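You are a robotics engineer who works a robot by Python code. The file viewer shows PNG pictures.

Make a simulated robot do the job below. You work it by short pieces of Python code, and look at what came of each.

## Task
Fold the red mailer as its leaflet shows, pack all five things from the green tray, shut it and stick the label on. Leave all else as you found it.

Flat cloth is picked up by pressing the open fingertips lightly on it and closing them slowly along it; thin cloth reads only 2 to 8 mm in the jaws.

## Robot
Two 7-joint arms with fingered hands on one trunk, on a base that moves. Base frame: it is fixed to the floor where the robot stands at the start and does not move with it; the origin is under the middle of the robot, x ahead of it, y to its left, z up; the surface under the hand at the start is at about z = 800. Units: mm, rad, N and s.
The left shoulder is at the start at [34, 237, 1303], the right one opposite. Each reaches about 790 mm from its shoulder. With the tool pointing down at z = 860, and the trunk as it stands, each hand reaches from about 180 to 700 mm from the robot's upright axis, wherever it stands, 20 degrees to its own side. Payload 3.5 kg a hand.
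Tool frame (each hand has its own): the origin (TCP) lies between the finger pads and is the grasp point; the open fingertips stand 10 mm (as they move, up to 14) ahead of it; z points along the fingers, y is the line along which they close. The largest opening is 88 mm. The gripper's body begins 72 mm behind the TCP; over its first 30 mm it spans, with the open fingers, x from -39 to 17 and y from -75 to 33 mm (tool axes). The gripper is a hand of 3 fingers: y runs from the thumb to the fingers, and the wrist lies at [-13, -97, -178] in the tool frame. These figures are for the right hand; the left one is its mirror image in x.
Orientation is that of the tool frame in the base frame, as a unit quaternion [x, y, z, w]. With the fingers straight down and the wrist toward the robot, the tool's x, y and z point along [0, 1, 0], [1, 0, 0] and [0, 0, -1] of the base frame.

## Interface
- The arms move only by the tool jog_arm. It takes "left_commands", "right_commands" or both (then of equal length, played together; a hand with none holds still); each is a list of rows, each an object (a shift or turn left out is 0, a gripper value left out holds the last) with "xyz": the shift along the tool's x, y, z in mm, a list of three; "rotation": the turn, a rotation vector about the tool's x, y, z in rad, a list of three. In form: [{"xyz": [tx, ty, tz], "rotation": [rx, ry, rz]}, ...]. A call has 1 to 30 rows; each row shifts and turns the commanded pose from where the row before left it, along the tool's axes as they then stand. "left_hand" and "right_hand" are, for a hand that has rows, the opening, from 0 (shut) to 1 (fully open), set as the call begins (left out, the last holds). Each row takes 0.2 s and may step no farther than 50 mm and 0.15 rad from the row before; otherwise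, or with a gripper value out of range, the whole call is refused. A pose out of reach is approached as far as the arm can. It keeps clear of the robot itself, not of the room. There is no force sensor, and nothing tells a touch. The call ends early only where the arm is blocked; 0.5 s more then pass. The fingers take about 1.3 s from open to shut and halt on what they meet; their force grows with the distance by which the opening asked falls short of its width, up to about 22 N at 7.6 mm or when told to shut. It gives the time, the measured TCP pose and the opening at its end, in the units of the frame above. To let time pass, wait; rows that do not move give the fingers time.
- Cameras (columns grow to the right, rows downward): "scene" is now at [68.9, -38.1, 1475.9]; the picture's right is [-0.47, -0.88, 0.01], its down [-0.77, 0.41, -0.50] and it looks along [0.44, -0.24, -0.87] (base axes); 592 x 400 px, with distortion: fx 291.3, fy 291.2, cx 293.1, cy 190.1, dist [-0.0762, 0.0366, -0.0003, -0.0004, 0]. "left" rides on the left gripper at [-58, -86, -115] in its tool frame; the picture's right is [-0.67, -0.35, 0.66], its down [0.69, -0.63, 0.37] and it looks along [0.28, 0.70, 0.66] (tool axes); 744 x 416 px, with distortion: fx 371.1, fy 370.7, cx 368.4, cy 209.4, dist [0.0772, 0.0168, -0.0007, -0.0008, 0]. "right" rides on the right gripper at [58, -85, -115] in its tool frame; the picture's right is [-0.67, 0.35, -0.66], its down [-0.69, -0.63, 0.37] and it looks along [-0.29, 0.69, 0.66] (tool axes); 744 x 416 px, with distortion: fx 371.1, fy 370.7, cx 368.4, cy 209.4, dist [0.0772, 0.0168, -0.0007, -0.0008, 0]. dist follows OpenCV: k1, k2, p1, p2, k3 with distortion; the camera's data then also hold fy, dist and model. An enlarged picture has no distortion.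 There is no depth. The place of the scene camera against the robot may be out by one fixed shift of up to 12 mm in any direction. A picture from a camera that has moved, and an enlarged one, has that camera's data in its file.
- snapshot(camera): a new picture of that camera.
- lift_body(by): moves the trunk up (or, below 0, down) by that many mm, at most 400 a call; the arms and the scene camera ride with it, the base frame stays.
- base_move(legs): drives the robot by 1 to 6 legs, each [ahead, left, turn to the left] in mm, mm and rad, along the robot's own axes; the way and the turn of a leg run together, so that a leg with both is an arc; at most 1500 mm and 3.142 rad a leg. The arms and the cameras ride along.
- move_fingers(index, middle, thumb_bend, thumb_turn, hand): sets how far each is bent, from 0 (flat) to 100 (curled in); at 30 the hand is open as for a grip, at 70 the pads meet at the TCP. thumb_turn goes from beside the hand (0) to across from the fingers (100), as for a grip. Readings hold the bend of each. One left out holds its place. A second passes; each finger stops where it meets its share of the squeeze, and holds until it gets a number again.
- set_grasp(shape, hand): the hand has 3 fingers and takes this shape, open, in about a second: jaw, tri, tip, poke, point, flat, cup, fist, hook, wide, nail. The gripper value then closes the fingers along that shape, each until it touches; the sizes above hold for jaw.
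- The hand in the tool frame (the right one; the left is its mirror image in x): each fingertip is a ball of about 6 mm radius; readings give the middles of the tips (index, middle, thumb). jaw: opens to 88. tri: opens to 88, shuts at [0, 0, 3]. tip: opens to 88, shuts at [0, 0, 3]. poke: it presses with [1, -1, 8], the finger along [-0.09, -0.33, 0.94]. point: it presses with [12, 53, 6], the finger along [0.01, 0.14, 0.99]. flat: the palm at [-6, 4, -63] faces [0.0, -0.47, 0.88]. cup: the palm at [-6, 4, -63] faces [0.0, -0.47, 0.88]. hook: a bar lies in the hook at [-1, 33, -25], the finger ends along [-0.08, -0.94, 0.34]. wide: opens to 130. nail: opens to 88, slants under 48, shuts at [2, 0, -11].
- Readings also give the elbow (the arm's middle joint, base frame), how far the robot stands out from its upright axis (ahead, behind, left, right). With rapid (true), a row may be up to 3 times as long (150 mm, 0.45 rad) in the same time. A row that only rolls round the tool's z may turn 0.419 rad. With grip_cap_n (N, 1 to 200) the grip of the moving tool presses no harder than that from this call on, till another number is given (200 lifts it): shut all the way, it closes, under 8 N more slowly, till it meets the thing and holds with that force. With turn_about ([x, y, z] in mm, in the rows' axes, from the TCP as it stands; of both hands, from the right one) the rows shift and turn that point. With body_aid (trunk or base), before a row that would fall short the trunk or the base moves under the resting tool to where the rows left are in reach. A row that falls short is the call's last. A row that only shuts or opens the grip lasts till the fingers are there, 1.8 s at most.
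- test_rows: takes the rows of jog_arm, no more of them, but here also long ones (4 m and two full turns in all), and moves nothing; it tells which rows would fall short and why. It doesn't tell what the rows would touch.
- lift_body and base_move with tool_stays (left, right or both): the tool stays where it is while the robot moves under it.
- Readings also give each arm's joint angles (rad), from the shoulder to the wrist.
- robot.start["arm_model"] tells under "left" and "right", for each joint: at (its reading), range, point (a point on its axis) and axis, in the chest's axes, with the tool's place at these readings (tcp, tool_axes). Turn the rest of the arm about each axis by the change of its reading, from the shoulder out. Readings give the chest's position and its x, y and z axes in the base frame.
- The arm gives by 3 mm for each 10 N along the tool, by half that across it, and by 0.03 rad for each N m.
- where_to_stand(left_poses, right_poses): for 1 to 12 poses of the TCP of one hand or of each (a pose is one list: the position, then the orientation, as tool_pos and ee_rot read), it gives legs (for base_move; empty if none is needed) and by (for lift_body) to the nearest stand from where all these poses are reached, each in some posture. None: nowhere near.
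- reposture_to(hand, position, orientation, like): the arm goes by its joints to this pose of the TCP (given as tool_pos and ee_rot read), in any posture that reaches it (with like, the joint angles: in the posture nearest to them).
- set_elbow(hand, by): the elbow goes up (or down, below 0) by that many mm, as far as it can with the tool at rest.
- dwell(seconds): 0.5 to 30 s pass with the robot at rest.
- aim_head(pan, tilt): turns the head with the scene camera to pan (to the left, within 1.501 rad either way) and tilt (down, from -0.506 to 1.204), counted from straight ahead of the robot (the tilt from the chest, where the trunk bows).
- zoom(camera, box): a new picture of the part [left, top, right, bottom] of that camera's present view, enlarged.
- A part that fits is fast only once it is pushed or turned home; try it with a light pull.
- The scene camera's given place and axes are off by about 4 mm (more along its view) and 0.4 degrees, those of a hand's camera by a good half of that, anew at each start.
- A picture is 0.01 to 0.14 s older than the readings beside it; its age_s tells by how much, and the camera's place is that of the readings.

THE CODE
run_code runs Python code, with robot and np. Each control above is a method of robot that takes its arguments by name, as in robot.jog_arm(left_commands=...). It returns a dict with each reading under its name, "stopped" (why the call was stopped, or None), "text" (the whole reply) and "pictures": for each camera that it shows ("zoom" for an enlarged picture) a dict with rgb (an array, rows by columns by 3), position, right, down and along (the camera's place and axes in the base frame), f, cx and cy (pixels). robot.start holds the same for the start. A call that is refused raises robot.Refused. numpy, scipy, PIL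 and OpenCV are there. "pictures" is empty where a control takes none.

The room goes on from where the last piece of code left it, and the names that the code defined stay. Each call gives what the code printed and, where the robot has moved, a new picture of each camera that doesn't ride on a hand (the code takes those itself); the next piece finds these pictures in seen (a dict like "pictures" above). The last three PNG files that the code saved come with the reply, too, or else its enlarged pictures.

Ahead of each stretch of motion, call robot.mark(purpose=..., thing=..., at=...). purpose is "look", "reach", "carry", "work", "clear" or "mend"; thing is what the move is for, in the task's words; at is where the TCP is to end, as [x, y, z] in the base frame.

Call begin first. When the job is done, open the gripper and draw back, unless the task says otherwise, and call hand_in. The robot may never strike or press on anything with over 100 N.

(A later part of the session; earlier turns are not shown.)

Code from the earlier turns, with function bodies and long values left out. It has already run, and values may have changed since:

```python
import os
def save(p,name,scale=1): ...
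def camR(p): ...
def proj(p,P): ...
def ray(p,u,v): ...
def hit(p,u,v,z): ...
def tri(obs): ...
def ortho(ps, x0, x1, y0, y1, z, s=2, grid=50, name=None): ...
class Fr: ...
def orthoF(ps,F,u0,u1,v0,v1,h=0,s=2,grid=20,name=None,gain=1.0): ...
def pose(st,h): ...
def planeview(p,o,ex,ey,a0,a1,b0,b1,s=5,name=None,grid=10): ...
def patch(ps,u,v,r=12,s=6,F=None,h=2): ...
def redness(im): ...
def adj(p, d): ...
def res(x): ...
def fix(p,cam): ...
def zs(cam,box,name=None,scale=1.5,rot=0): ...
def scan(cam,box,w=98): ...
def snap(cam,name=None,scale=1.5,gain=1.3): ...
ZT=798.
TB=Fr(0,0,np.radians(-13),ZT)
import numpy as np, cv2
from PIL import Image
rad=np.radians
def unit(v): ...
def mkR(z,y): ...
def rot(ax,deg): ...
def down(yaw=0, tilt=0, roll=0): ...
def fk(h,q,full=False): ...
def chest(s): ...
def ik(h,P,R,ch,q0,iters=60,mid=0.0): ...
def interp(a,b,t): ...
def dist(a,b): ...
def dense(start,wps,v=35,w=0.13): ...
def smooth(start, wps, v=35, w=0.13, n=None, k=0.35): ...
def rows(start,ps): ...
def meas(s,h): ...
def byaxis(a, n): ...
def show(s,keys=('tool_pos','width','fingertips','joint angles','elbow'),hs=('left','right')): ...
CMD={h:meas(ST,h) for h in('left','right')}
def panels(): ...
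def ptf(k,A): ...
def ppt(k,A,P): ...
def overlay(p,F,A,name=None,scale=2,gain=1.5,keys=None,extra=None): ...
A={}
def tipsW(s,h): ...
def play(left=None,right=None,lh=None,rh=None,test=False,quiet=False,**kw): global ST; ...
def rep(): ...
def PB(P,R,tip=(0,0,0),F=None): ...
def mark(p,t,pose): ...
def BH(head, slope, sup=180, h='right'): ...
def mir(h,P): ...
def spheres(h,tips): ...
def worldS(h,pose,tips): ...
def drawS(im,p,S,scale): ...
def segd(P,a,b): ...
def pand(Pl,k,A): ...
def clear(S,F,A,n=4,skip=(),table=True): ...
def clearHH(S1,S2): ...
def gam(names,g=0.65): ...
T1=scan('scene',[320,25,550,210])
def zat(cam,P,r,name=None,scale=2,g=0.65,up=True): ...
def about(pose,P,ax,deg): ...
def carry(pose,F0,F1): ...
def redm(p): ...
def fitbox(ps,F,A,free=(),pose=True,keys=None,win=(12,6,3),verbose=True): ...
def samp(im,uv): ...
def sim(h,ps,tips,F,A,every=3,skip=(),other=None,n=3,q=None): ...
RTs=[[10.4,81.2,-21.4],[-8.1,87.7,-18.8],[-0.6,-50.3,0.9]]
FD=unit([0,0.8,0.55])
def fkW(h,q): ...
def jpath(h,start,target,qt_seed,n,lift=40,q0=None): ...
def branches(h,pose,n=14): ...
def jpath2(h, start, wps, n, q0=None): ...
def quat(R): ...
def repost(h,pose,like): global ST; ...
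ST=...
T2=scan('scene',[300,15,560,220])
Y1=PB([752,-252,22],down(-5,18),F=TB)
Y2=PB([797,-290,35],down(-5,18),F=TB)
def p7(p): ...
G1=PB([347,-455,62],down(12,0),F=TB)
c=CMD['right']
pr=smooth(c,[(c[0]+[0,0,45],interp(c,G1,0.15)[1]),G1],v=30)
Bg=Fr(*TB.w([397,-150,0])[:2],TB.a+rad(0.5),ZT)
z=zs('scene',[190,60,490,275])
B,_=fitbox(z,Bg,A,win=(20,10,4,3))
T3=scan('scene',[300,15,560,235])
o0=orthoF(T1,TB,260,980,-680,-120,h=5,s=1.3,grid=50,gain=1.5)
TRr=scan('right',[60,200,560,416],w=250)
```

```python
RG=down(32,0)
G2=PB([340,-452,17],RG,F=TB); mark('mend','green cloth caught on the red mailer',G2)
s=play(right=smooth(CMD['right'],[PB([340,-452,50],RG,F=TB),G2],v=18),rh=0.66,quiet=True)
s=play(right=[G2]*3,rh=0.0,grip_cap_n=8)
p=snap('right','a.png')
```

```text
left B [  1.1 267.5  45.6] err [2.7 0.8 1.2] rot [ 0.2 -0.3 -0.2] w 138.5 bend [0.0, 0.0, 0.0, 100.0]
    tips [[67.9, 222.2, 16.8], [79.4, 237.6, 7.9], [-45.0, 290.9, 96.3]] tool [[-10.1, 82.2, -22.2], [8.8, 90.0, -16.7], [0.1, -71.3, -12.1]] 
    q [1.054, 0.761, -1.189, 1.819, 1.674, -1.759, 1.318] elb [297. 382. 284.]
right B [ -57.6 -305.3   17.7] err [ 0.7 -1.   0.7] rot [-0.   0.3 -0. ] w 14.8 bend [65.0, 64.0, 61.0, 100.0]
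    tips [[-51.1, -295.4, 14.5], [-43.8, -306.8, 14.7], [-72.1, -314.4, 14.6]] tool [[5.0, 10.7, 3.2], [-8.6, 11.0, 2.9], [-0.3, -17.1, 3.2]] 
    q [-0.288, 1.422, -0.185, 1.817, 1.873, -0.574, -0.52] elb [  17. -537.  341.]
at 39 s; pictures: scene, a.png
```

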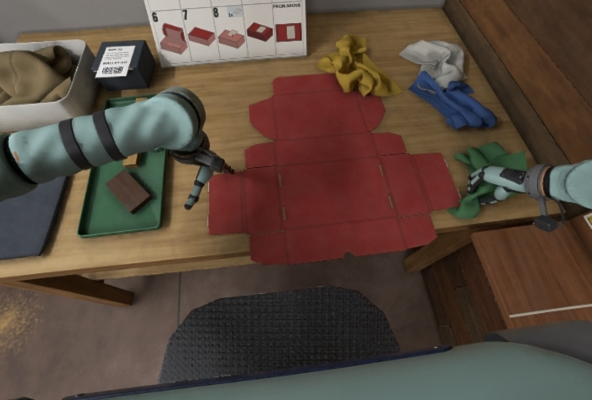

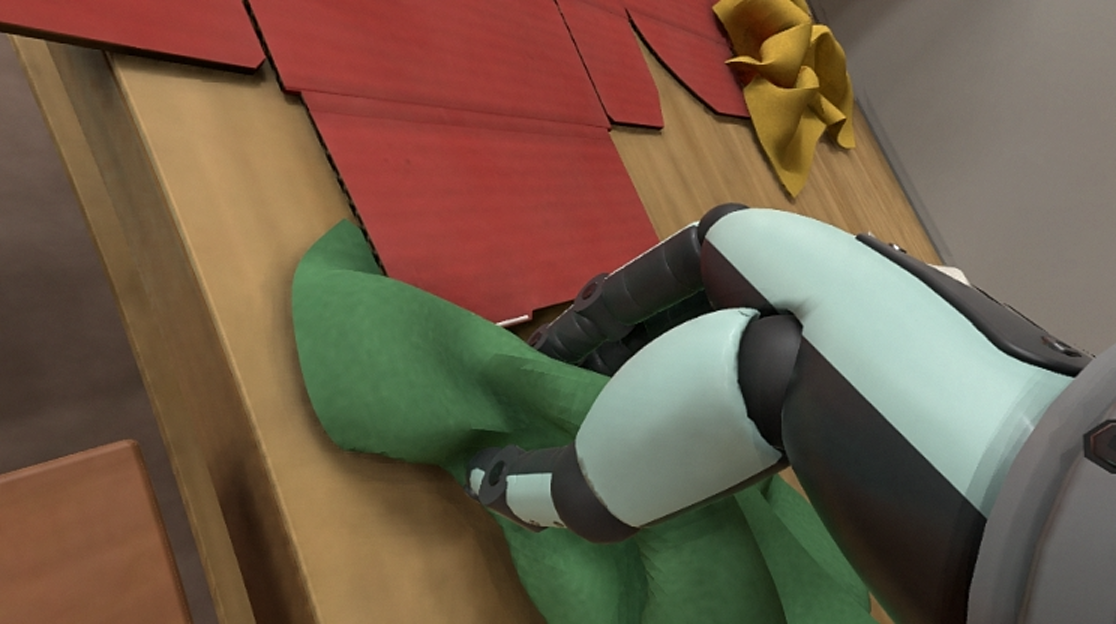

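```python
G3=PB([340,-497,34],RG,F=TB); G4=PB([385,-510,28],RG,F=TB); mark('mend','green cloth',G4)
s=play(right=[G2]+smooth(G2,[G3,G4],v=16))
p=snap('right','a.png')
z=zs('scene',[425,130,555,218],'b.png',2); gam('b')
```

```text
left B [  0.9 267.6  45.6] err [2.5 0.8 1.2] rot [ 0.2 -0.3 -0.2] w 138.5 bend [0.0, 0.0, 0.0, 100.0]
    tips [[67.8, 222.3, 16.8], [79.3, 237.6, 7.9], [-45.1, 291.0, 96.3]] tool [[-10.1, 82.2, -22.2], [8.8, 90.0, -16.7], [0.1, -71.3, -12.1]] 
    q [1.054, 0.761, -1.189, 1.82, 1.674, -1.759, 1.318] elb [296. 379. 287.]
right B [ -13.1 -362.2   27.6] err [ 0.7  0.5 -0.4] rot [-0.   0.3 -0. ] w 0.0 bend [70.0, 71.0, 68.0, 100.0]
    tips [[-13.2, -358.7, 24.3], [-6.9, -369.6, 25.0], [-21.4, -368.2, 24.6]] tool [[3.0, 1.8, 3.3], [-9.6, 1.4, 2.6], [-0.8, -10.2, 3.0]] 
    q [-0.086, 1.339, -0.178, 1.52, 2.1, -0.846, -0.686] elb [  45. -532.  316.]
at 42 s; pictures: scene, a.png, b.png
```

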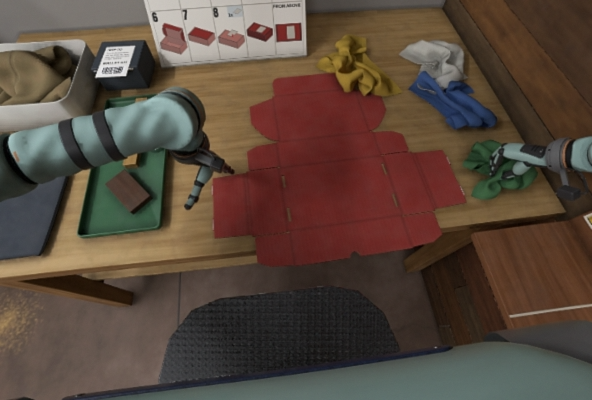

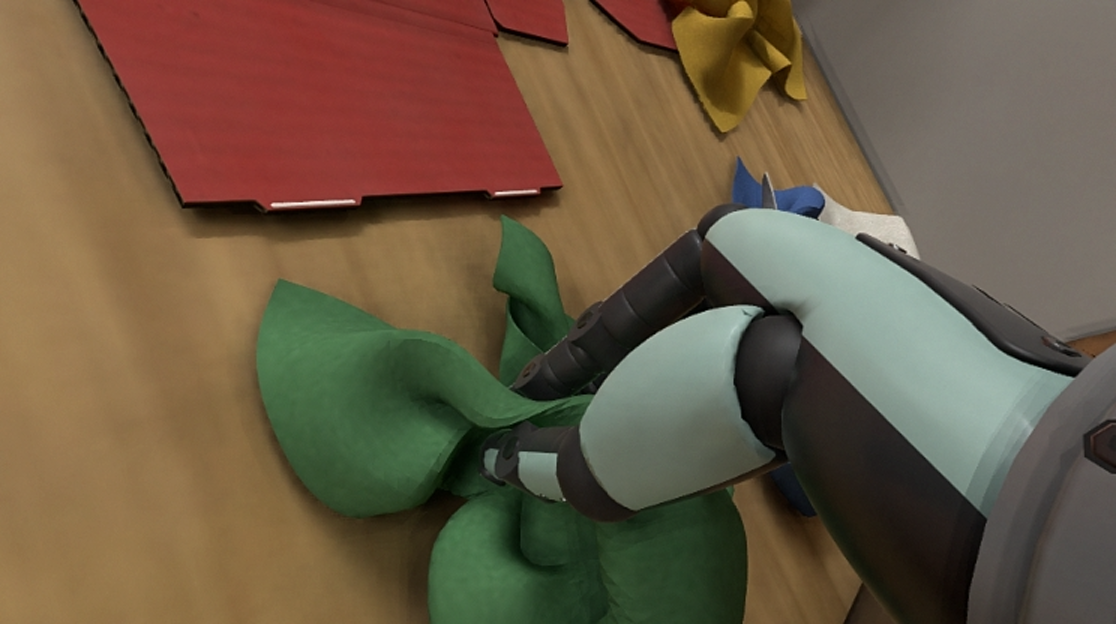

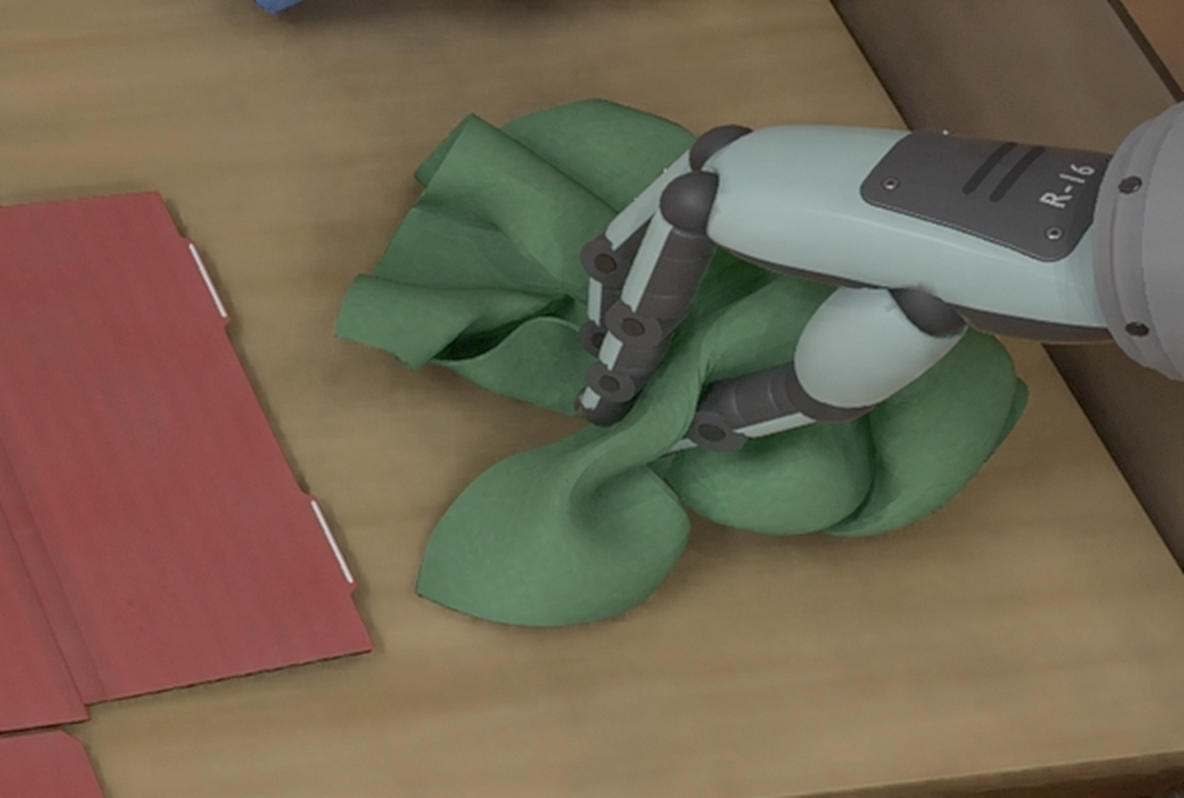

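```python
z=zs('scene',[190,60,490,275]); B,_=fitbox(z,B,A,win=(15,8,4,3))
z1=zs('right',[100,95,270,190],'a.png',2); z2=zs('right',[300,0,470,95],'b.png',2); gam('ab')
TRr=scan('right',[0,0,560,200],w=250)
_=fitbox(TRr,B,A,free=('outR','earBR','wingR'),pose=False,keys=['inR','earBR','wingR'],win=(6,3))
_=fitbox(TRr+[z],B,A,free=('outR','earBR','wingR','outL','earFR'),win=(6,3))
overlay(snap('right'),B,A,'c.png',2);
```

```text
fit n 339 med 0.49 TB [ 394.9 -156.3] ang 2.04 {}
fit n 65 med 0.6 TB [ 394.9 -156.3] ang 2.04 {'outR': np.float64(-0.3), 'earBR': np.float64(0.8), 'wingR': np.float64(0.6)}
fit n 398 med 0.44 TB [ 394.6 -155.2] ang 1.82 {'outR': np.float64(1.1), 'earBR': np.float64(1.0), 'wingR': np.float64(0.9), 'outL': np.float64(-0.6), 'earFR': np.float64(3.7)}
at 42 s; pictures: a.png, b.png, c.png
```

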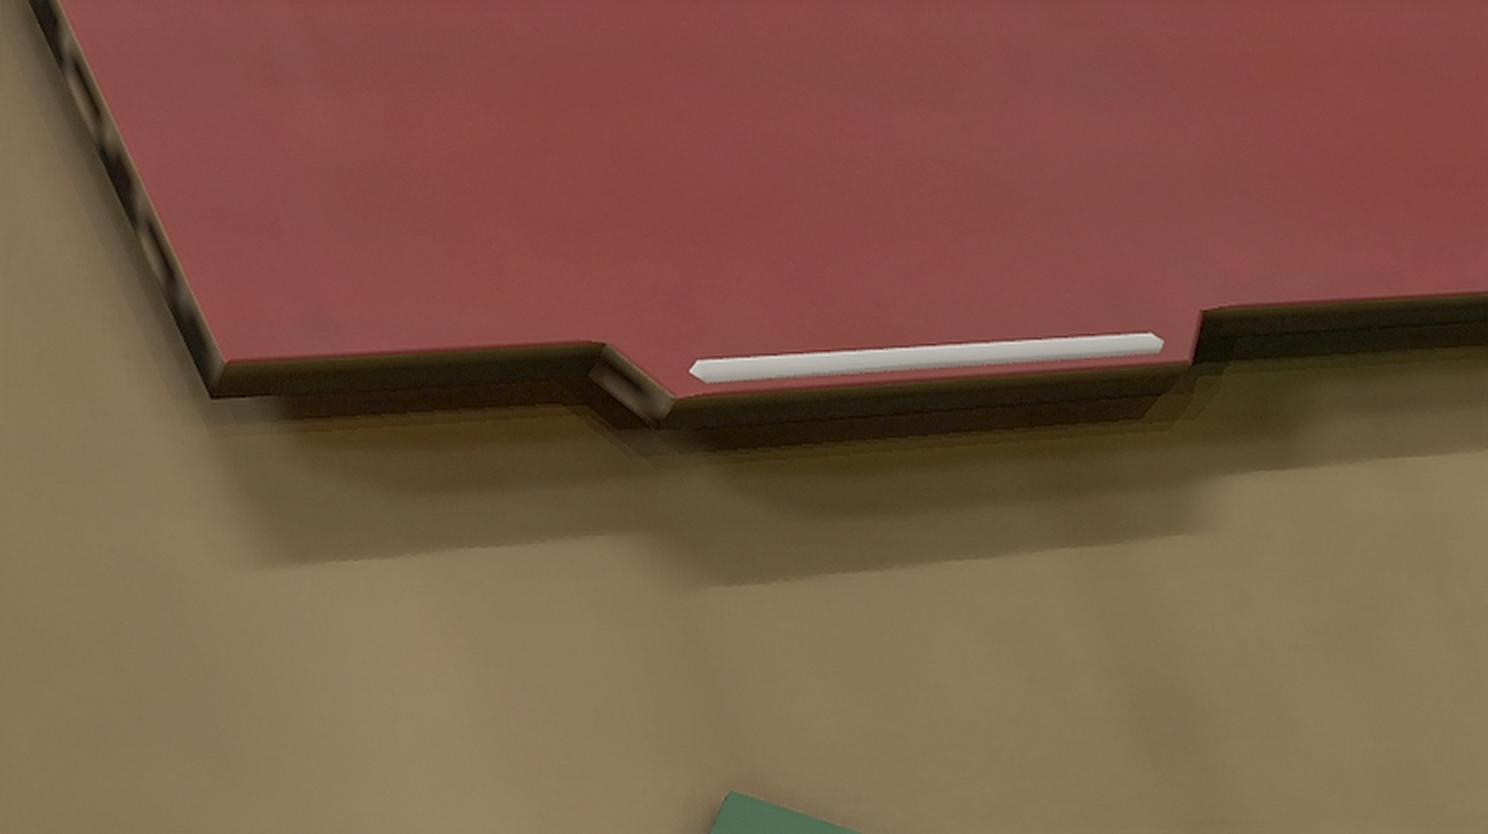

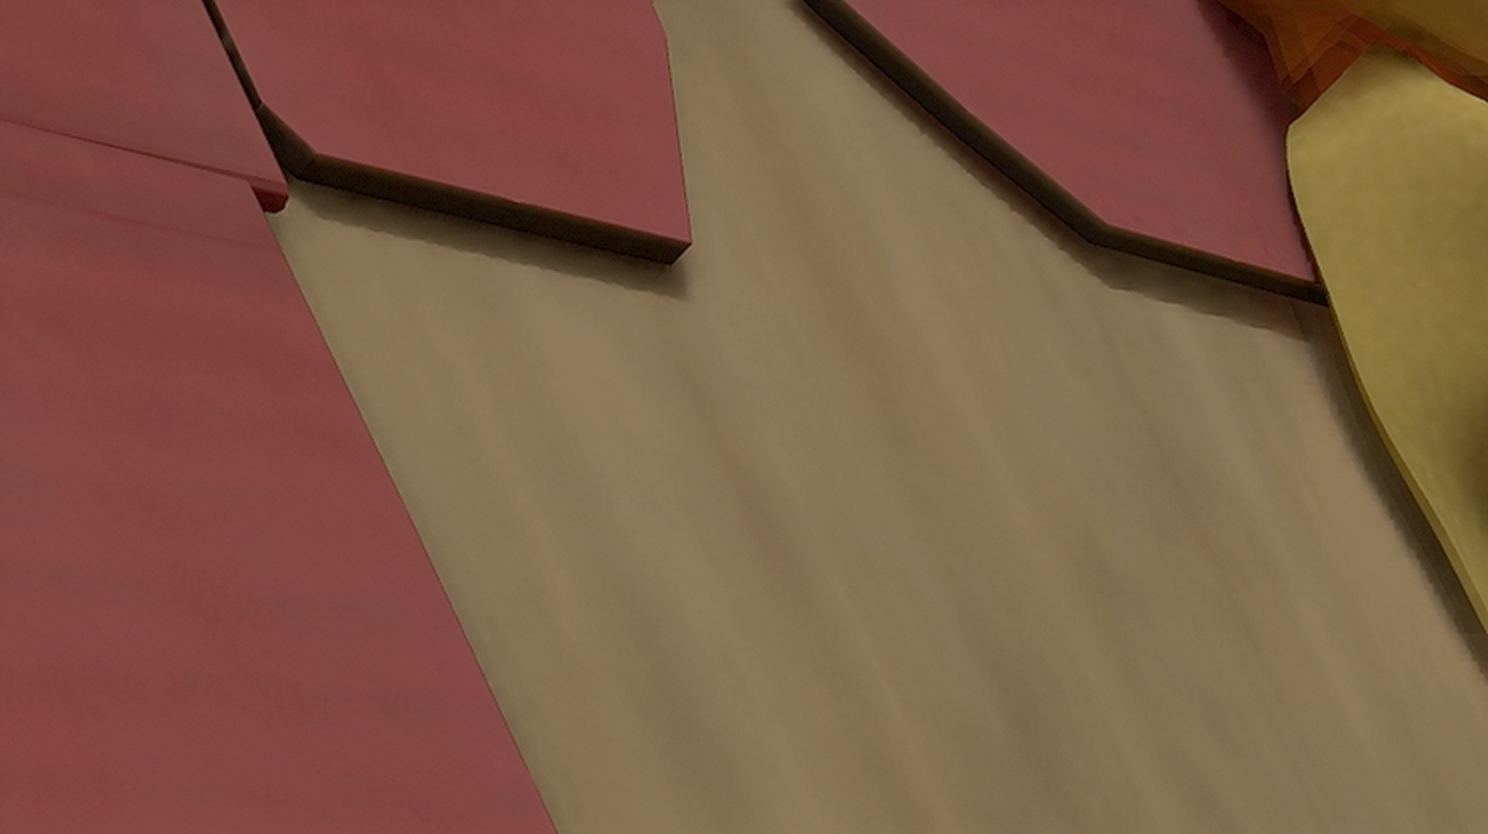

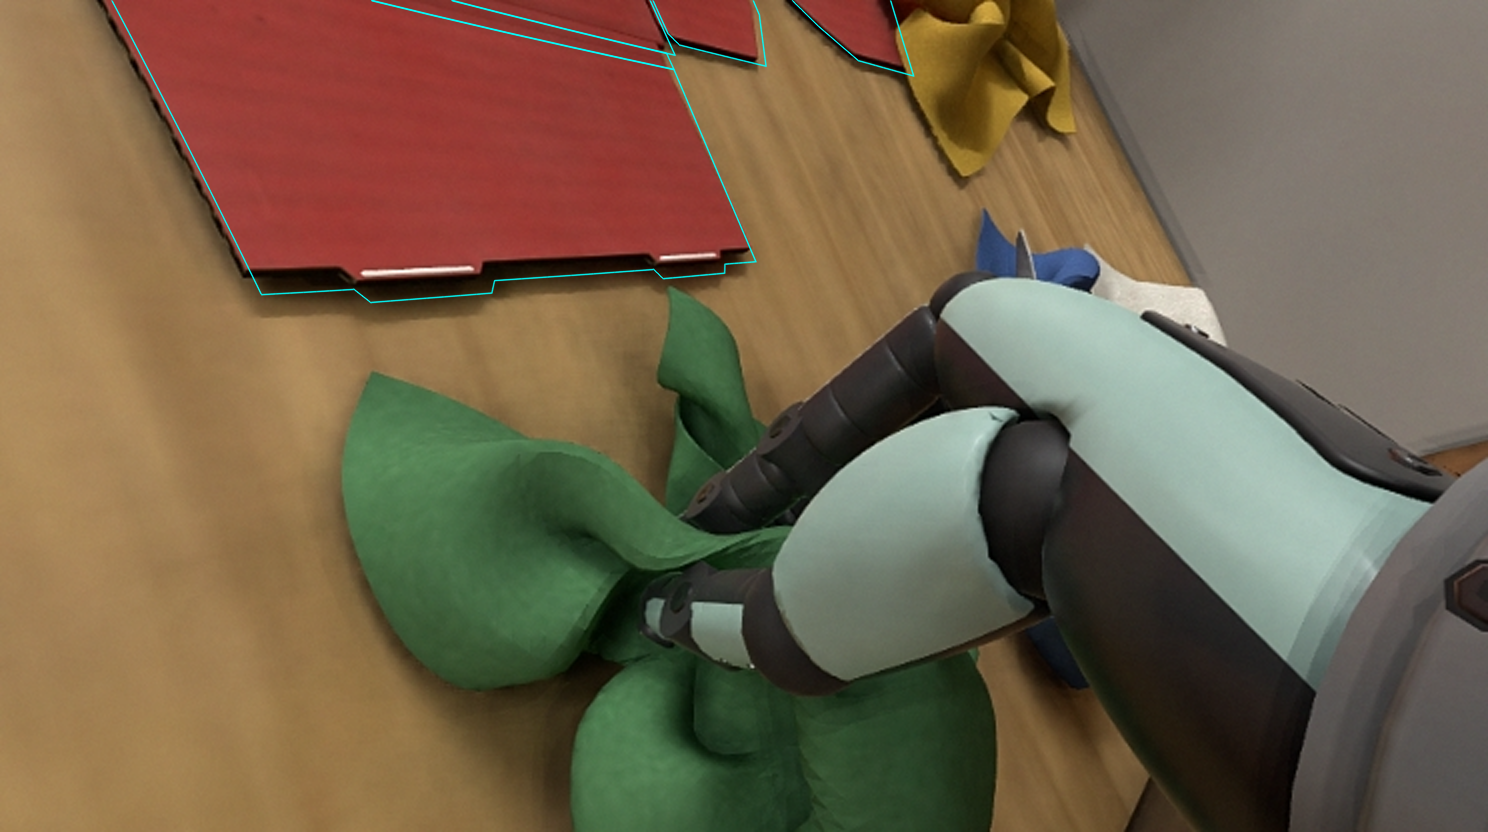

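```python
c=CMD['right']; mark('clear','green cloth',(c[0]+[0,0,70],c[1]))
s=play(right=[c]*2,rh=0.45,quiet=True)
RHOLD=down(-80,-3.5)
LH=PB([15,45,-10],RHOLD); cl=CMD['left']
pl=smooth(cl,[(cl[0]+[0,0,30],cl[1]),PB([20,120,55],down(-60,-15)),PB([15,45,22],RHOLD),PB([15,45,0],RHOLD)],v=30)+[PB([15,45,-6],RHOLD),LH]
RY=down(-3,15)
Y0=PB([600,-290,95],RY,F=TB)
pr=smooth(c,[(c[0]+[0,0,70],c[1]),Y0],n=len(pl))
play(left=pl,right=pr,test=True); sim('left',pl,ST['left_fingertips'],B,A,every=3)
mark('reach','red mailer',LH)
s=play(left=pl,right=pr)
```

```text
every row is in reach
left fingertips at the last pose, as now bent (base frame): [[362.0, -283.0, 806.0], [381.0, -290.0, 799.0], [375.0, -129.0, 805.0]]
right fingertips at the last pose, as now bent (base frame): [[546.0, -420.0, 897.0], [542.0, -433.0, 897.0], [496.0, -411.0, 883.0]]
0 [ 1.09  0.77 -1.18  1.83  1.72 -1.78  1.34] e0 elb [302. 382. 293.] wr [418. 121. 263.] [('table:middleT', 15), ('inL:middleT', 16), ('inL:indexT', 22)] 
3 [ 1.08  0.59 -1.15  1.8   1.54 -1.69  1.12] e0 elb [313. 335. 269.] wr [403.  62. 266.] [('earBL:middleT', 31), ('outL:middleT', 32), ('table:middleT', 33)] 
6 [ 1.04  0.39 -1.12  1.66  1.33 -1.49  0.74] e0 elb [310. 283. 239.] wr [396.   9. 245.] [('base:middleT', 35), ('back:middleT', 35), ('table:middleT', 37)] 
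9 [ 0.98  0.23 -1.12  1.44  1.27 -1.17  0.2 ] e0 elb [295. 242. 212.] wr [403. -24. 196.] [('base:middleT', 14), ('table:middleT', 16), ('base:thumbT', 19)] 
12 [ 0.95  0.21 -1.14  1.38  1.24 -1.12  0.15] e0 elb [288. 238. 203.] wr [403. -24. 173.] [('table:middleT', -6), ('base:middleT', -6), ('base:thumbT', -4)] 
left B [15.  43.7 -4.7] err [ 0.  -1.3  5.3] rot [-0.9 -0.5  0.1] w 138.6 bend [0.0, 0.0, 0.0, 100.0]
    tips [[19.6, -39.9, 13.8], [40.0, -43.9, 9.4], [2.6, 113.3, 10.5]] tool [[-10.1, 82.2, -22.2], [9.2, 90.0, -18.0], [0.1, -71.3, -12.1]] 
    q [0.953, 0.234, -1.138, 1.415, 1.232, -1.107, 0.162] elb [287. 243. 207.]
right B [ 200.2 -141.2   94.9] err [-0.  -0.3 -0.1] rot [-0.4  0.2  0.1] w 39.7 bend [52.0, 52.0, 52.0, 100.0]
    tips [[226.4, -138.3, 99.4], [225.0, -152.7, 98.8], [176.1, -138.8, 85.5]] tool [[5.1, 26.2, 2.2], [-9.3, 25.9, 2.9], [0.4, -25.8, 2.9]] 
    q [0.597, 0.815, -0.492, 1.663, 0.681, -1.171, 1.089] elb [ 206. -432.  217.]
at 46 s; pictures: scene
```

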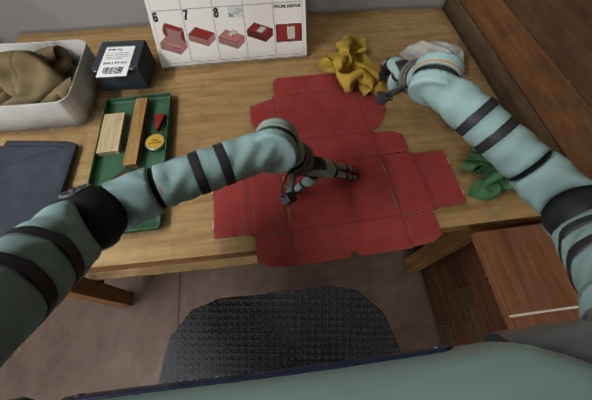

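```python
robot.mark(purpose='mend',thing='yellow cloth caught on the red mailer',at=[float(x) for x in TB.w([725,-262,25]).round(0)])
ST=robot.lift_body(by=-130,tool_stays='both'); print(ST['stopped'],ST['chest position'],ST['chest axes'],ST['stands out']); rep()
p=snap('right','a.png')
```

```text
None [49.6, -12.1, 1055.0] [[0.9408, -0.2164, -0.2611], [0.2244, 0.9745, 0.0008], [0.2542, -0.0593, 0.9653]] [646.0, 259.0, 320.0, 549.0]
left B [14.9 43.9 -4.7] err [-0.1 -1.1  5.3] rot [-0.7 -0.6  0. ] w 138.6 bend [0.0, 0.0, 0.0, 100.0]
    tips [[19.3, -39.8, 13.4], [39.4, -45.0, 9.3], [2.6, 113.5, 10.8]] tool [[-10.1, 82.2, -22.2], [8.8, 91.1, -18.3], [0.1, -71.3, -12.1]] 
    q [1.271, 0.374, -1.021, 1.869, 1.412, -1.517, 0.651] elb [374. 253. 113.]
right B [ 200.3 -140.7   94.3] err [ 0.1  0.3 -0.7] rot [-0.4  0.1  0.1] w 39.7 bend [52.0, 52.0, 52.0, 100.0]
    tips [[226.5, -137.8, 98.9], [225.1, -152.1, 98.3], [176.2, -138.3, 84.8]] tool [[5.1, 26.2, 2.2], [-9.3, 25.9, 2.9], [0.4, -25.8, 2.9]] 
    q [0.798, 1.052, -0.271, 2.032, 1.105, -1.634, 1.288] elb [ 261. -472.  134.]
at 49 s; pictures: scene, a.png
```

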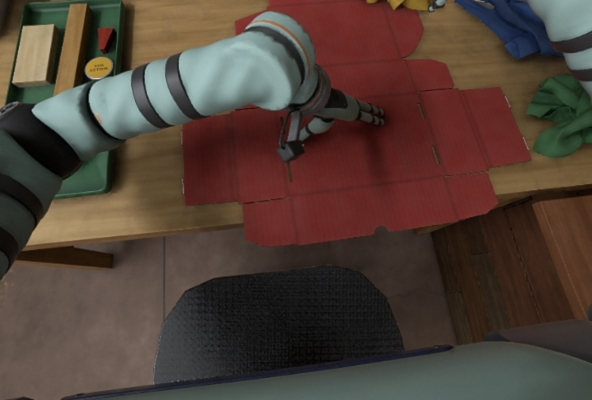

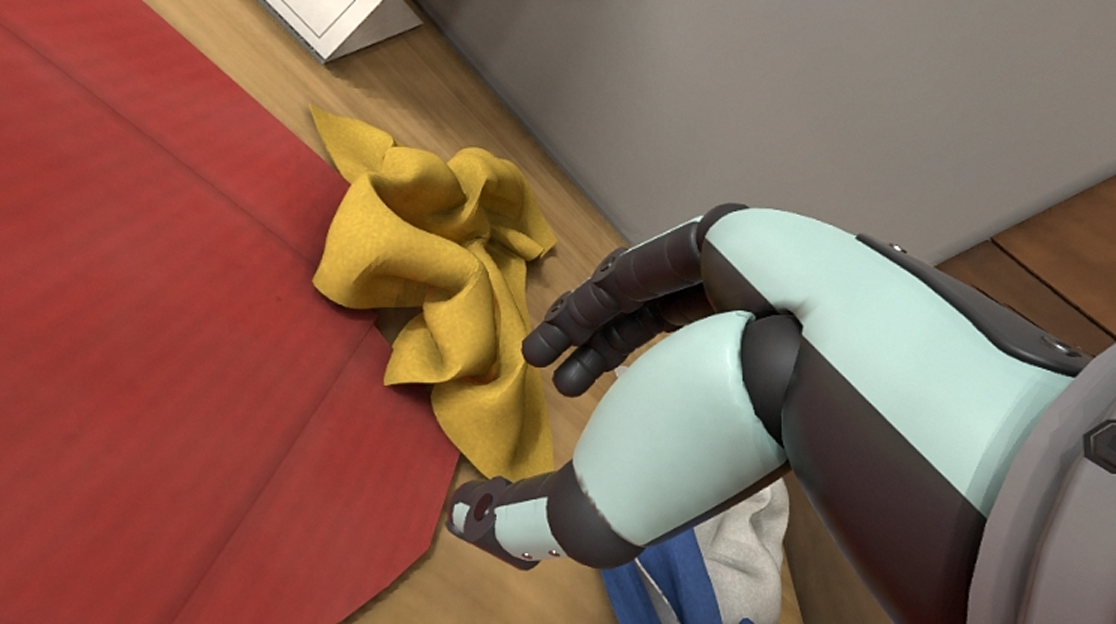

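```python
zr=zs('right',[190,55,400,330])
TY=scan('right',[190,55,400,330],w=250)
ims=[]
for h_ in(3,30):
    for ps in(T3,TY):
        orthoF(ps,TB,640,880,-390,-150,h=h_,s=2.2,grid=20,gain=1.5,name='t.png'); ims.append(np.asarray(Image.open('t.png')))
Image.fromarray(np.vstack([np.hstack(ims[:2]),np.hstack(ims[2:])])).save('a.png'); os.remove('t.png')
```

```text
at 49 s; pictures: a.png
```

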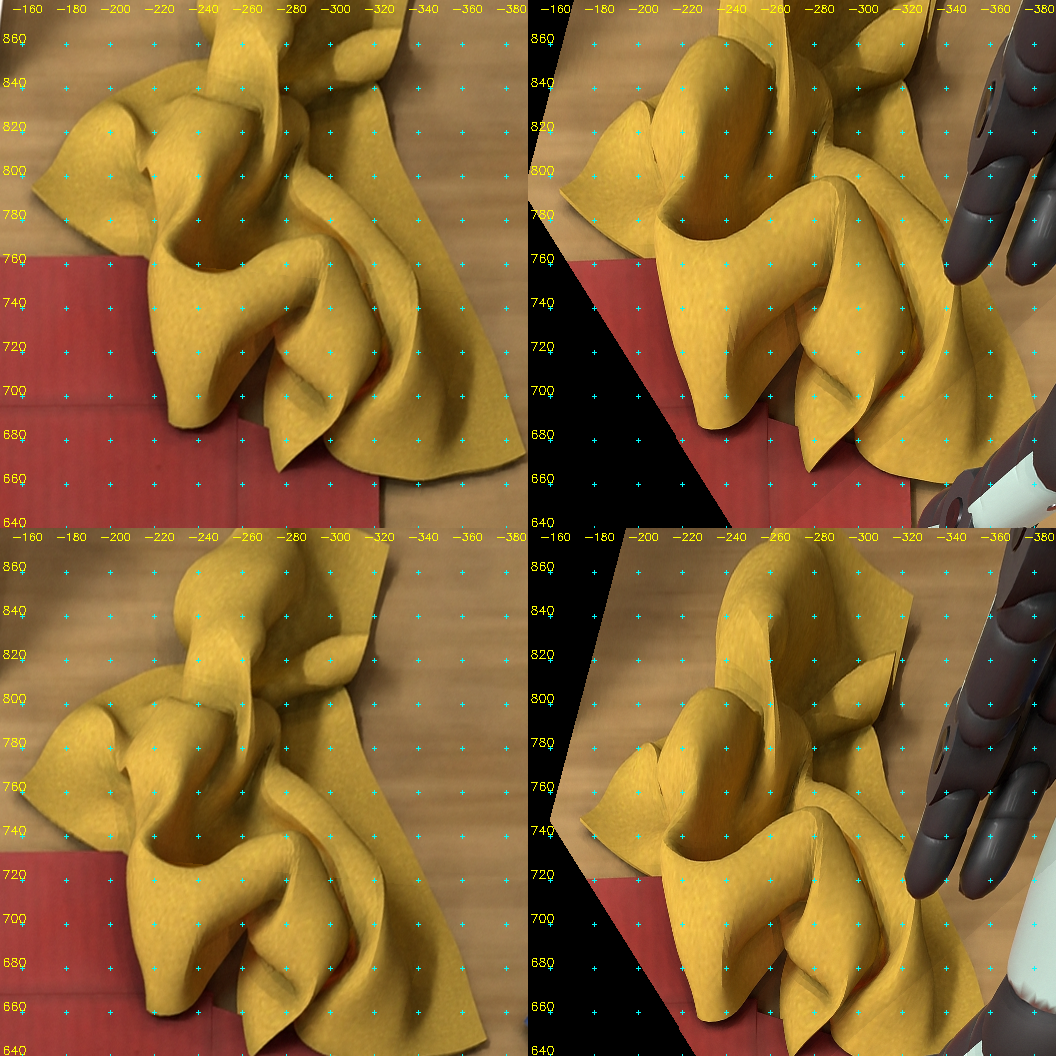

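```python
RY=down(-3,10)
Y1=PB([728,-240,23],RY,F=TB); Y2=PB([792,-280,34],RY,F=TB)
pr=smooth(CMD['right'],[PB([722,-242,90],RY,F=TB),Y1],v=25)
play(right=pr+[Y2],test=True); sim('right',pr+[Y2],ST['right_fingertips'],B,A,every=4)
```

```text
every row is in reach
right fingertips at the last pose, as now bent (base frame): [[735.0, -454.0, 833.0], [731.0, -467.0, 833.0], [685.0, -444.0, 824.0]]
0 [ 0.84  1.02 -0.3   1.96  1.09 -1.62  1.26] e0 elb [ 270. -460.  133.] wr [ 474. -290.  242.] [('wingR:thumbT', 75), ('table:thumbT', 77), ('lid:thumbT', 78)] 
4 [ 1.12  0.82 -0.44  1.53  1.04 -1.56  1.11] e0 elb [ 340. -395.  143.] wr [ 571. -257.  245.] [('lid:thumbT', 71), ('wingR:thumbT', 71), ('table:thumbT', 73)] 
8 [ 1.12  0.71 -0.51  1.32  0.89 -1.34  1.01] e0 elb [ 347. -368.  125.] wr [ 601. -246.  181.] [('flap:thumbT', 5), ('lid:thumbT', 6), ('table:thumbT', 7)] 
9 [ 1.33  0.65 -0.52  0.82  0.95 -1.09  0.66] e0 elb [ 383. -332.  169.] wr [ 665. -286.  192.] [('table:thumbT', 18), ('table:middleT', 27), ('table:thumb2', 28)]
at 49 s; pictures: scene
```

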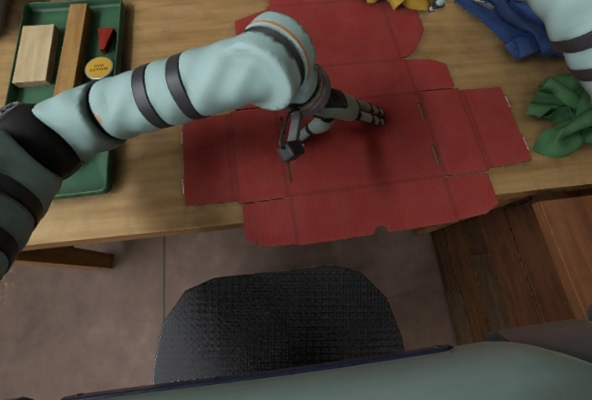

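```python
mark('mend','yellow cloth caught on the red mailer',Y1)
s=play(right=pr,rh=0.8,quiet=True)
s=play(right=[Y1]*6,rh=0.0,grip_cap_n=10)
mark('mend','yellow cloth',Y2)
s=play(right=smooth(Y1,[PB([745,-250,36],RY,F=TB),Y2],v=16))
p=snap('right','a.png')
```

```text
left B [15. 44. -5.] err [-0. -1.  5.] rot [-0.8 -0.6  0. ] w 138.6 bend [0.0, 0.0, 0.0, 100.0]
    tips [[19.4, -39.6, 13.3], [39.5, -44.9, 9.2], [2.6, 113.6, 10.4]] tool [[-10.1, 82.2, -22.2], [8.8, 91.1, -18.3], [0.1, -71.3, -12.1]] 
    q [1.269, 0.374, -1.021, 1.869, 1.412, -1.517, 0.651] elb [370. 258. 110.]
right B [330.7 -94.8  22.4] err [ 0.8  0.8 -0.6] rot [0.  0.1 0.1] w 5.8 bend [67.0, 69.0, 64.0, 100.0]
    tips [[338.9, -91.3, 20.1], [337.9, -104.1, 20.2], [318.2, -93.3, 16.2]] tool [[4.2, 7.4, 3.6], [-8.7, 7.5, 3.5], [0.4, -13.5, 3.9]] 
    q [1.121, 0.712, -0.501, 1.339, 0.892, -1.36, 1.014] elb [ 346. -371.  124.]
left B [15. 44. -5.] err [-0. -1.  5.] rot [-0.8 -0.6  0. ] w 138.6 bend [0.0, 0.0, 0.0, 100.0]
    tips [[19.4, -39.6, 13.3], [39.5, -44.9, 9.2], [2.6, 113.6, 10.4]] tool [[-10.1, 82.2, -22.2], [8.8, 91.1, -18.3], [0.1, -71.3, -12.1]] 
    q [1.271, 0.374, -1.021, 1.871, 1.412, -1.517, 0.653] elb [370. 258. 110.]
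right B [ 393.1 -136.6   33.4] err [ 0.7  1.2 -0.6] rot [0.2 0.1 0.1] w 0.1 bend [71.0, 71.0, 70.0, 100.0]
    tips [[393.7, -130.1, 30.8], [393.5, -145.1, 29.4], [384.5, -135.0, 27.6]] tool [[6.5, -0.4, 2.6], [-8.5, 0.5, 4.1], [0.8, -9.6, 4.2]] 
    q [1.326, 0.648, -0.503, 0.846, 0.941, -1.114, 0.667] elb [ 380. -335.  167.]
at 55 s; pictures: scene, a.png
```

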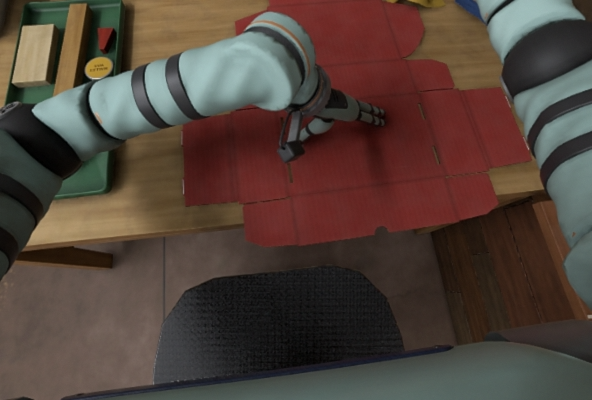

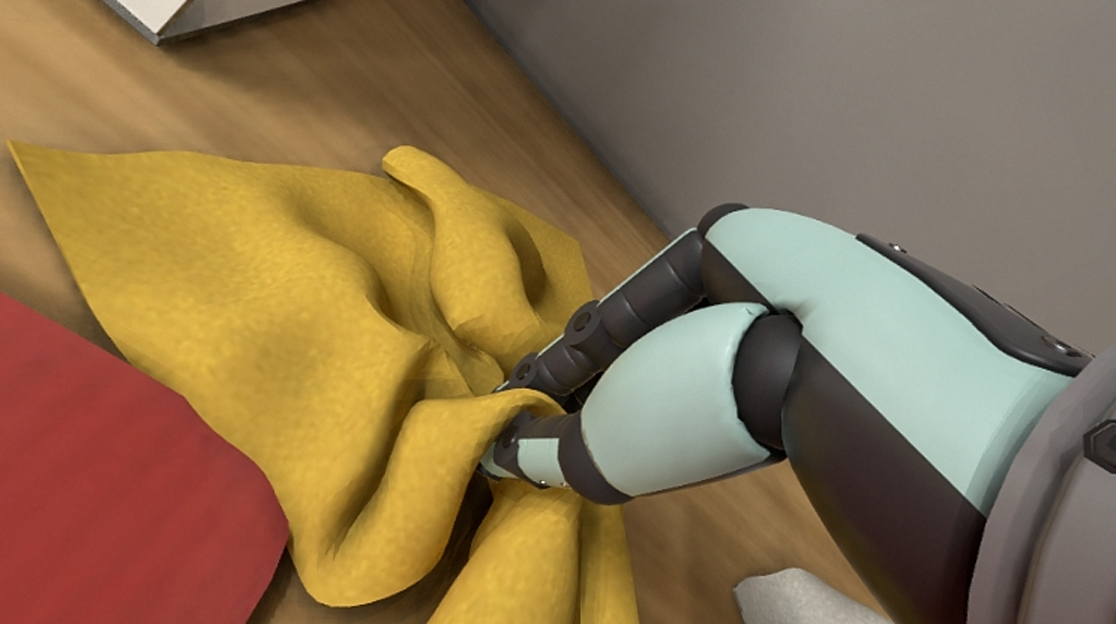

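```python
z=zs('scene',[350,0,470,60]); overlay(z,B,A,'a.png',2)
p=snap('left','b.png')
```

```text
at 55 s; pictures: a.png, b.png
```

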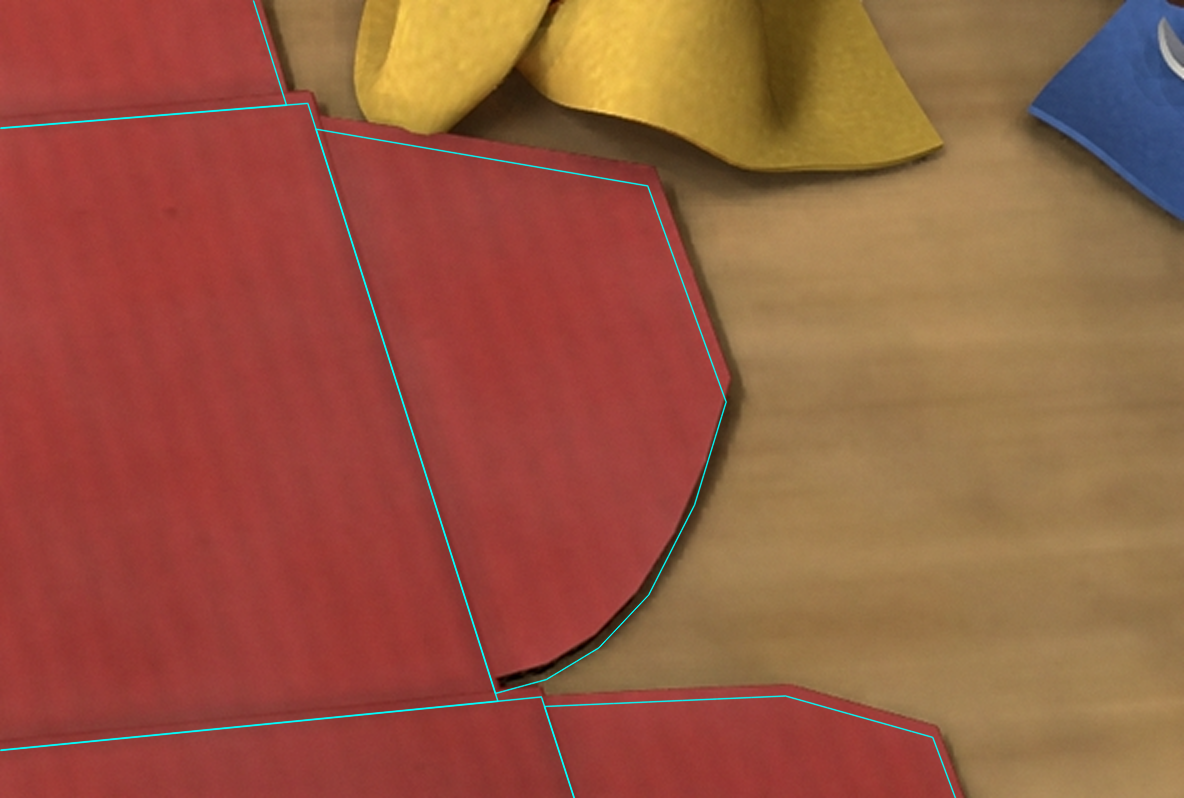

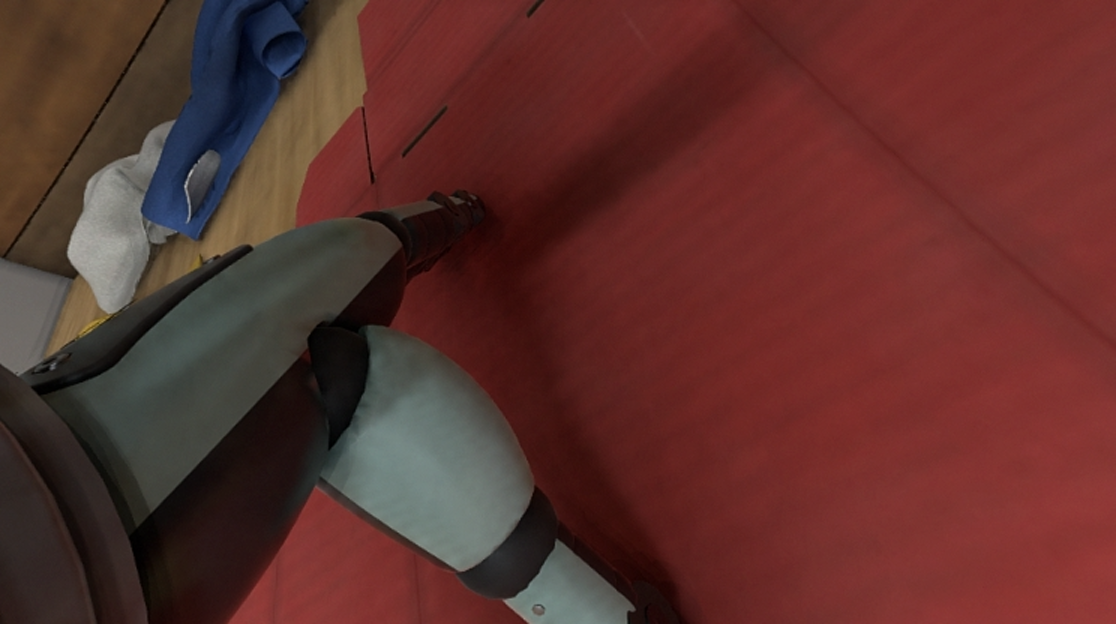

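```python
print(TB.l(snap('scene')['position']))
B=Fr(*TB.w([394.8,-155.7,0])[:2],TB.a+rad(1.9),ZT)
RI=np.array([10.2,81.5,-21.0])+2.5*FD; RM_=np.array([-9.5,89.7,-15.8])+2.5*FD
best=min(np.arange(-35,35,0.5),key=lambda r:abs((down(0,-22,r)@(RI-RM_))[2])); print('roll',best,down(0,-22,best)@(RI-RM_))
RF=down(-10,-22,best); print(RF@(RI-RM_))
Fh=PB([378,30,45],RF,RI); F0=PB([376,30,5],RF,RI)
c=CMD['right']
pr=[c,c]+smooth(c,[(c[0]+[0,0,65],c[1]),Fh],v=25)
RH2=down(-38,-3.5); LH2=PB([-42,42,-10],RH2); cl=CMD['left']
pl=smooth(cl,[(cl[0]+[0,0,18],cl[1]),PB([-42,42,10],RH2)],v=25)+[PB([-42,42,0],RH2),PB([-42,42,-6],RH2),LH2]
play(left=pl,right=pr+[F0],test=True)
sim('right',pr+[F0],RTs,B,A,every=3,other=worldS('left',LH2,ST['left_fingertips'])); sim('left',pl,ST['left_fingertips'],B,{'back':125},every=4,skip=('indexT','middleT','thumbT'));
```

```text
[196.34  -12.512 414.391]
roll -24.0 [-8.825 20.112  0.047]
[-5.199 21.339  0.047]
every row is in reach
left fingertips at the last pose, as now bent (base frame): [[364.0, -261.0, 806.0], [384.0, -255.0, 802.0], [272.0, -138.0, 805.0]]
right fingertips at the last pose, as now bent (base frame): [[641.0, -266.0, 816.0], [638.0, -279.0, 820.0], [631.0, -267.0, 821.0]]
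0 [ 1.32  0.65 -0.5   0.84  0.94 -1.1   0.66] e0 elb [ 383. -333.  167.] wr [ 665. -286.  192.] [('table:thumbT', 16), ('table:thumb2', 26), ('flap:thumbT', 27)] ('fore', 'index2', 162)
3 [ 1.36  0.67 -0.48  0.88  0.98 -1.2   0.69] e0 elb [ 387. -336.  182.] wr [ 665. -286.  231.] [('table:thumbT', 55), ('flap:thumbT', 58), ('table:thumb2', 65)] ('fore', 'index2', 175)
6 [ 1.46  0.59 -0.53  0.93  1.05 -1.61  0.89] e0 elb [ 400. -304.  197.] wr [ 664. -212.  266.] [('flap:thumbT', 77), ('lid:thumbT', 77), ('table:thumbT', 79)] ('fore', 'index2', 162)
9 [ 1.55  0.42 -0.59  0.81  1.12 -1.94  1.05] e0 elb [ 411. -245.  207.] wr [ 666. -126.  266.] [('table:indexT', 66), ('table:middleT', 67), ('table:index2', 74)] ('fore', 'flange', 125)
12 [ 1.68  0.22 -0.62  0.52  1.15 -2.07  1.09] e0 elb [ 410. -176.  230.] wr [669. -55. 255.] [('flap:indexT', 38), ('table:indexT', 39), ('table:middleT', 41)] ('fore', 'wrist', 80)
13 [ 1.63  0.21 -0.66  0.52  1.11 -1.98  1.07] e0 elb [ 407. -177.  210.] wr [667. -55. 215.] [('table:indexT', -1), ('flap:indexT', 1), ('table:middleT', 1)] ('fore', 'wrist', 73)
0 [ 1.3   0.36 -1.02  1.86  1.44 -1.54  0.67] e0 elb [379. 254. 117.] wr [402. -24. 186.] [('lid:flange', -12), ('lid:palm', -11), ('lid:middle1', -9)] 
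4 [ 1.33  0.31 -1.13  2.03  1.27 -1.82  1.46] e0 elb [381. 235. 120.] wr [330. -38. 193.] [('flap:wrist', -40), ('lid:wrist', -38), ('lid:neck', -33)] 
8 [ 1.35  0.24 -1.22  2.07  1.28 -2.07  1.95] e0 elb [379. 211. 118.] wr [290. -54. 183.] [('flap:wrist', -12), ('wingL:fore', -6), ('lid:wrist', -3)] 
10 [ 1.33  0.24 -1.24  2.06  1.24 -2.05  1.93] e0 elb [376. 213. 112.] wr [290. -54. 173.] [('flap:wrist', -6), ('wingL:fore', -5), ('lid:wrist', -2)]
at 55 s; pictures: scene
```

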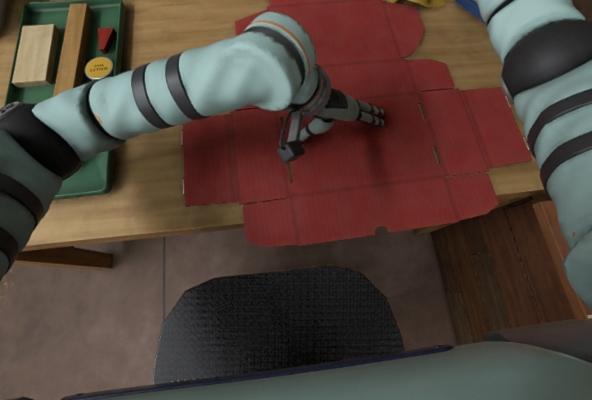

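```python
RF=down(-2,-15,0)
Fh=PB([374,20,45],RF,RM_); F0=PB([374,20,5],RF,RM_)
c=CMD['right']
pr=[c,c]+smooth(c,[(c[0]+[0,0,65],c[1]),Fh],v=25)
sim('right',pr+[F0,(F0[0]+B.R@[22,0,12],F0[1])],RTs,B,A,every=4,other=worldS('left',LH2,ST['left_fingertips']))
mark('reach','lid of the red mailer',F0)
s=play(left=pl,right=pr,rh=0.7,quiet=True)
ST=robot.move_fingers(index=90,middle=0,thumb_bend=30,hand='right'); rep()
p=snap('right'); overlay(p,B,A,'a.png',2,extra=tipsW(ST,'right'));
```

```text
0 [ 1.32  0.65 -0.5   0.84  0.94 -1.1   0.66] e0 elb [ 383. -333.  167.] wr [ 665. -286.  192.] [('table:thumbT', 16), ('table:thumb2', 26), ('flap:thumbT', 27)] ('fore', 'index2', 162)
4 [ 1.38  0.68 -0.47  0.92  1.02 -1.29  0.73] e0 elb [ 388. -336.  188.] wr [ 663. -277.  250.] [('flap:thumbT', 71), ('table:thumbT', 71), ('lid:thumbT', 78)] ('fore', 'index2', 178)
8 [ 1.37  0.6  -0.49  1.09  1.15 -1.67  1.  ] e0 elb [ 392. -315.  176.] wr [ 644. -206.  259.] [('lid:thumbT', 67), ('flap:thumbT', 69), ('table:thumbT', 69)] ('fore', 'index2', 154)
12 [ 1.39  0.48 -0.52  1.14  1.32 -1.96  1.24] e0 elb [ 397. -279.  166.] wr [ 630. -134.  253.] [('flap:middleT', 45), ('table:middleT', 46), ('flap:indexT', 48)] ('fore', 'index2', 122)
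15 [ 1.42  0.41 -0.55  0.95  1.24 -1.81  1.12] e0 elb [ 400. -257.  169.] wr [ 650. -125.  224.] [('table:middleT', 14), ('table:indexT', 18), ('table:middle2', 23)] ('fore', 'index1', 110)
left B [-39.5  41.6  -7.4] err [ 2.5 -0.4  2.6] rot [ 0.  -0.4 -0. ] w 142.1 bend [0.0, 0.0, 0.0, 100.0]
    tips [[22.4, -20.0, 13.3], [39.8, -8.6, 8.3], [-95.0, 85.1, 8.7]] tool [[-10.3, 85.4, -25.6], [9.4, 92.4, -20.9], [0.1, -71.3, -12.1]] 
    q [1.367, 0.255, -1.237, 2.082, 1.274, -2.059, 1.958] elb [377. 213. 118.]
right B [282.   32.8  54.4] err [-0.   0.1 -0.5] rot [ 0.2 -0.1 -0.1] w 49.2 bend [64.0, 22.0, 34.0, 99.0]
    tips [[295.0, 38.4, 48.2], [341.2, 22.2, 38.1], [233.5, 32.8, 66.1]] tool [[6.0, 14.0, 2.7], [-8.5, 61.7, 0.4], [-1.8, -49.8, 1.2]] 
    q [1.407, 0.471, -0.541, 1.145, 1.356, -2.002, 1.285] elb [ 398. -275.  166.]
at 60 s; pictures: scene, a.png
```

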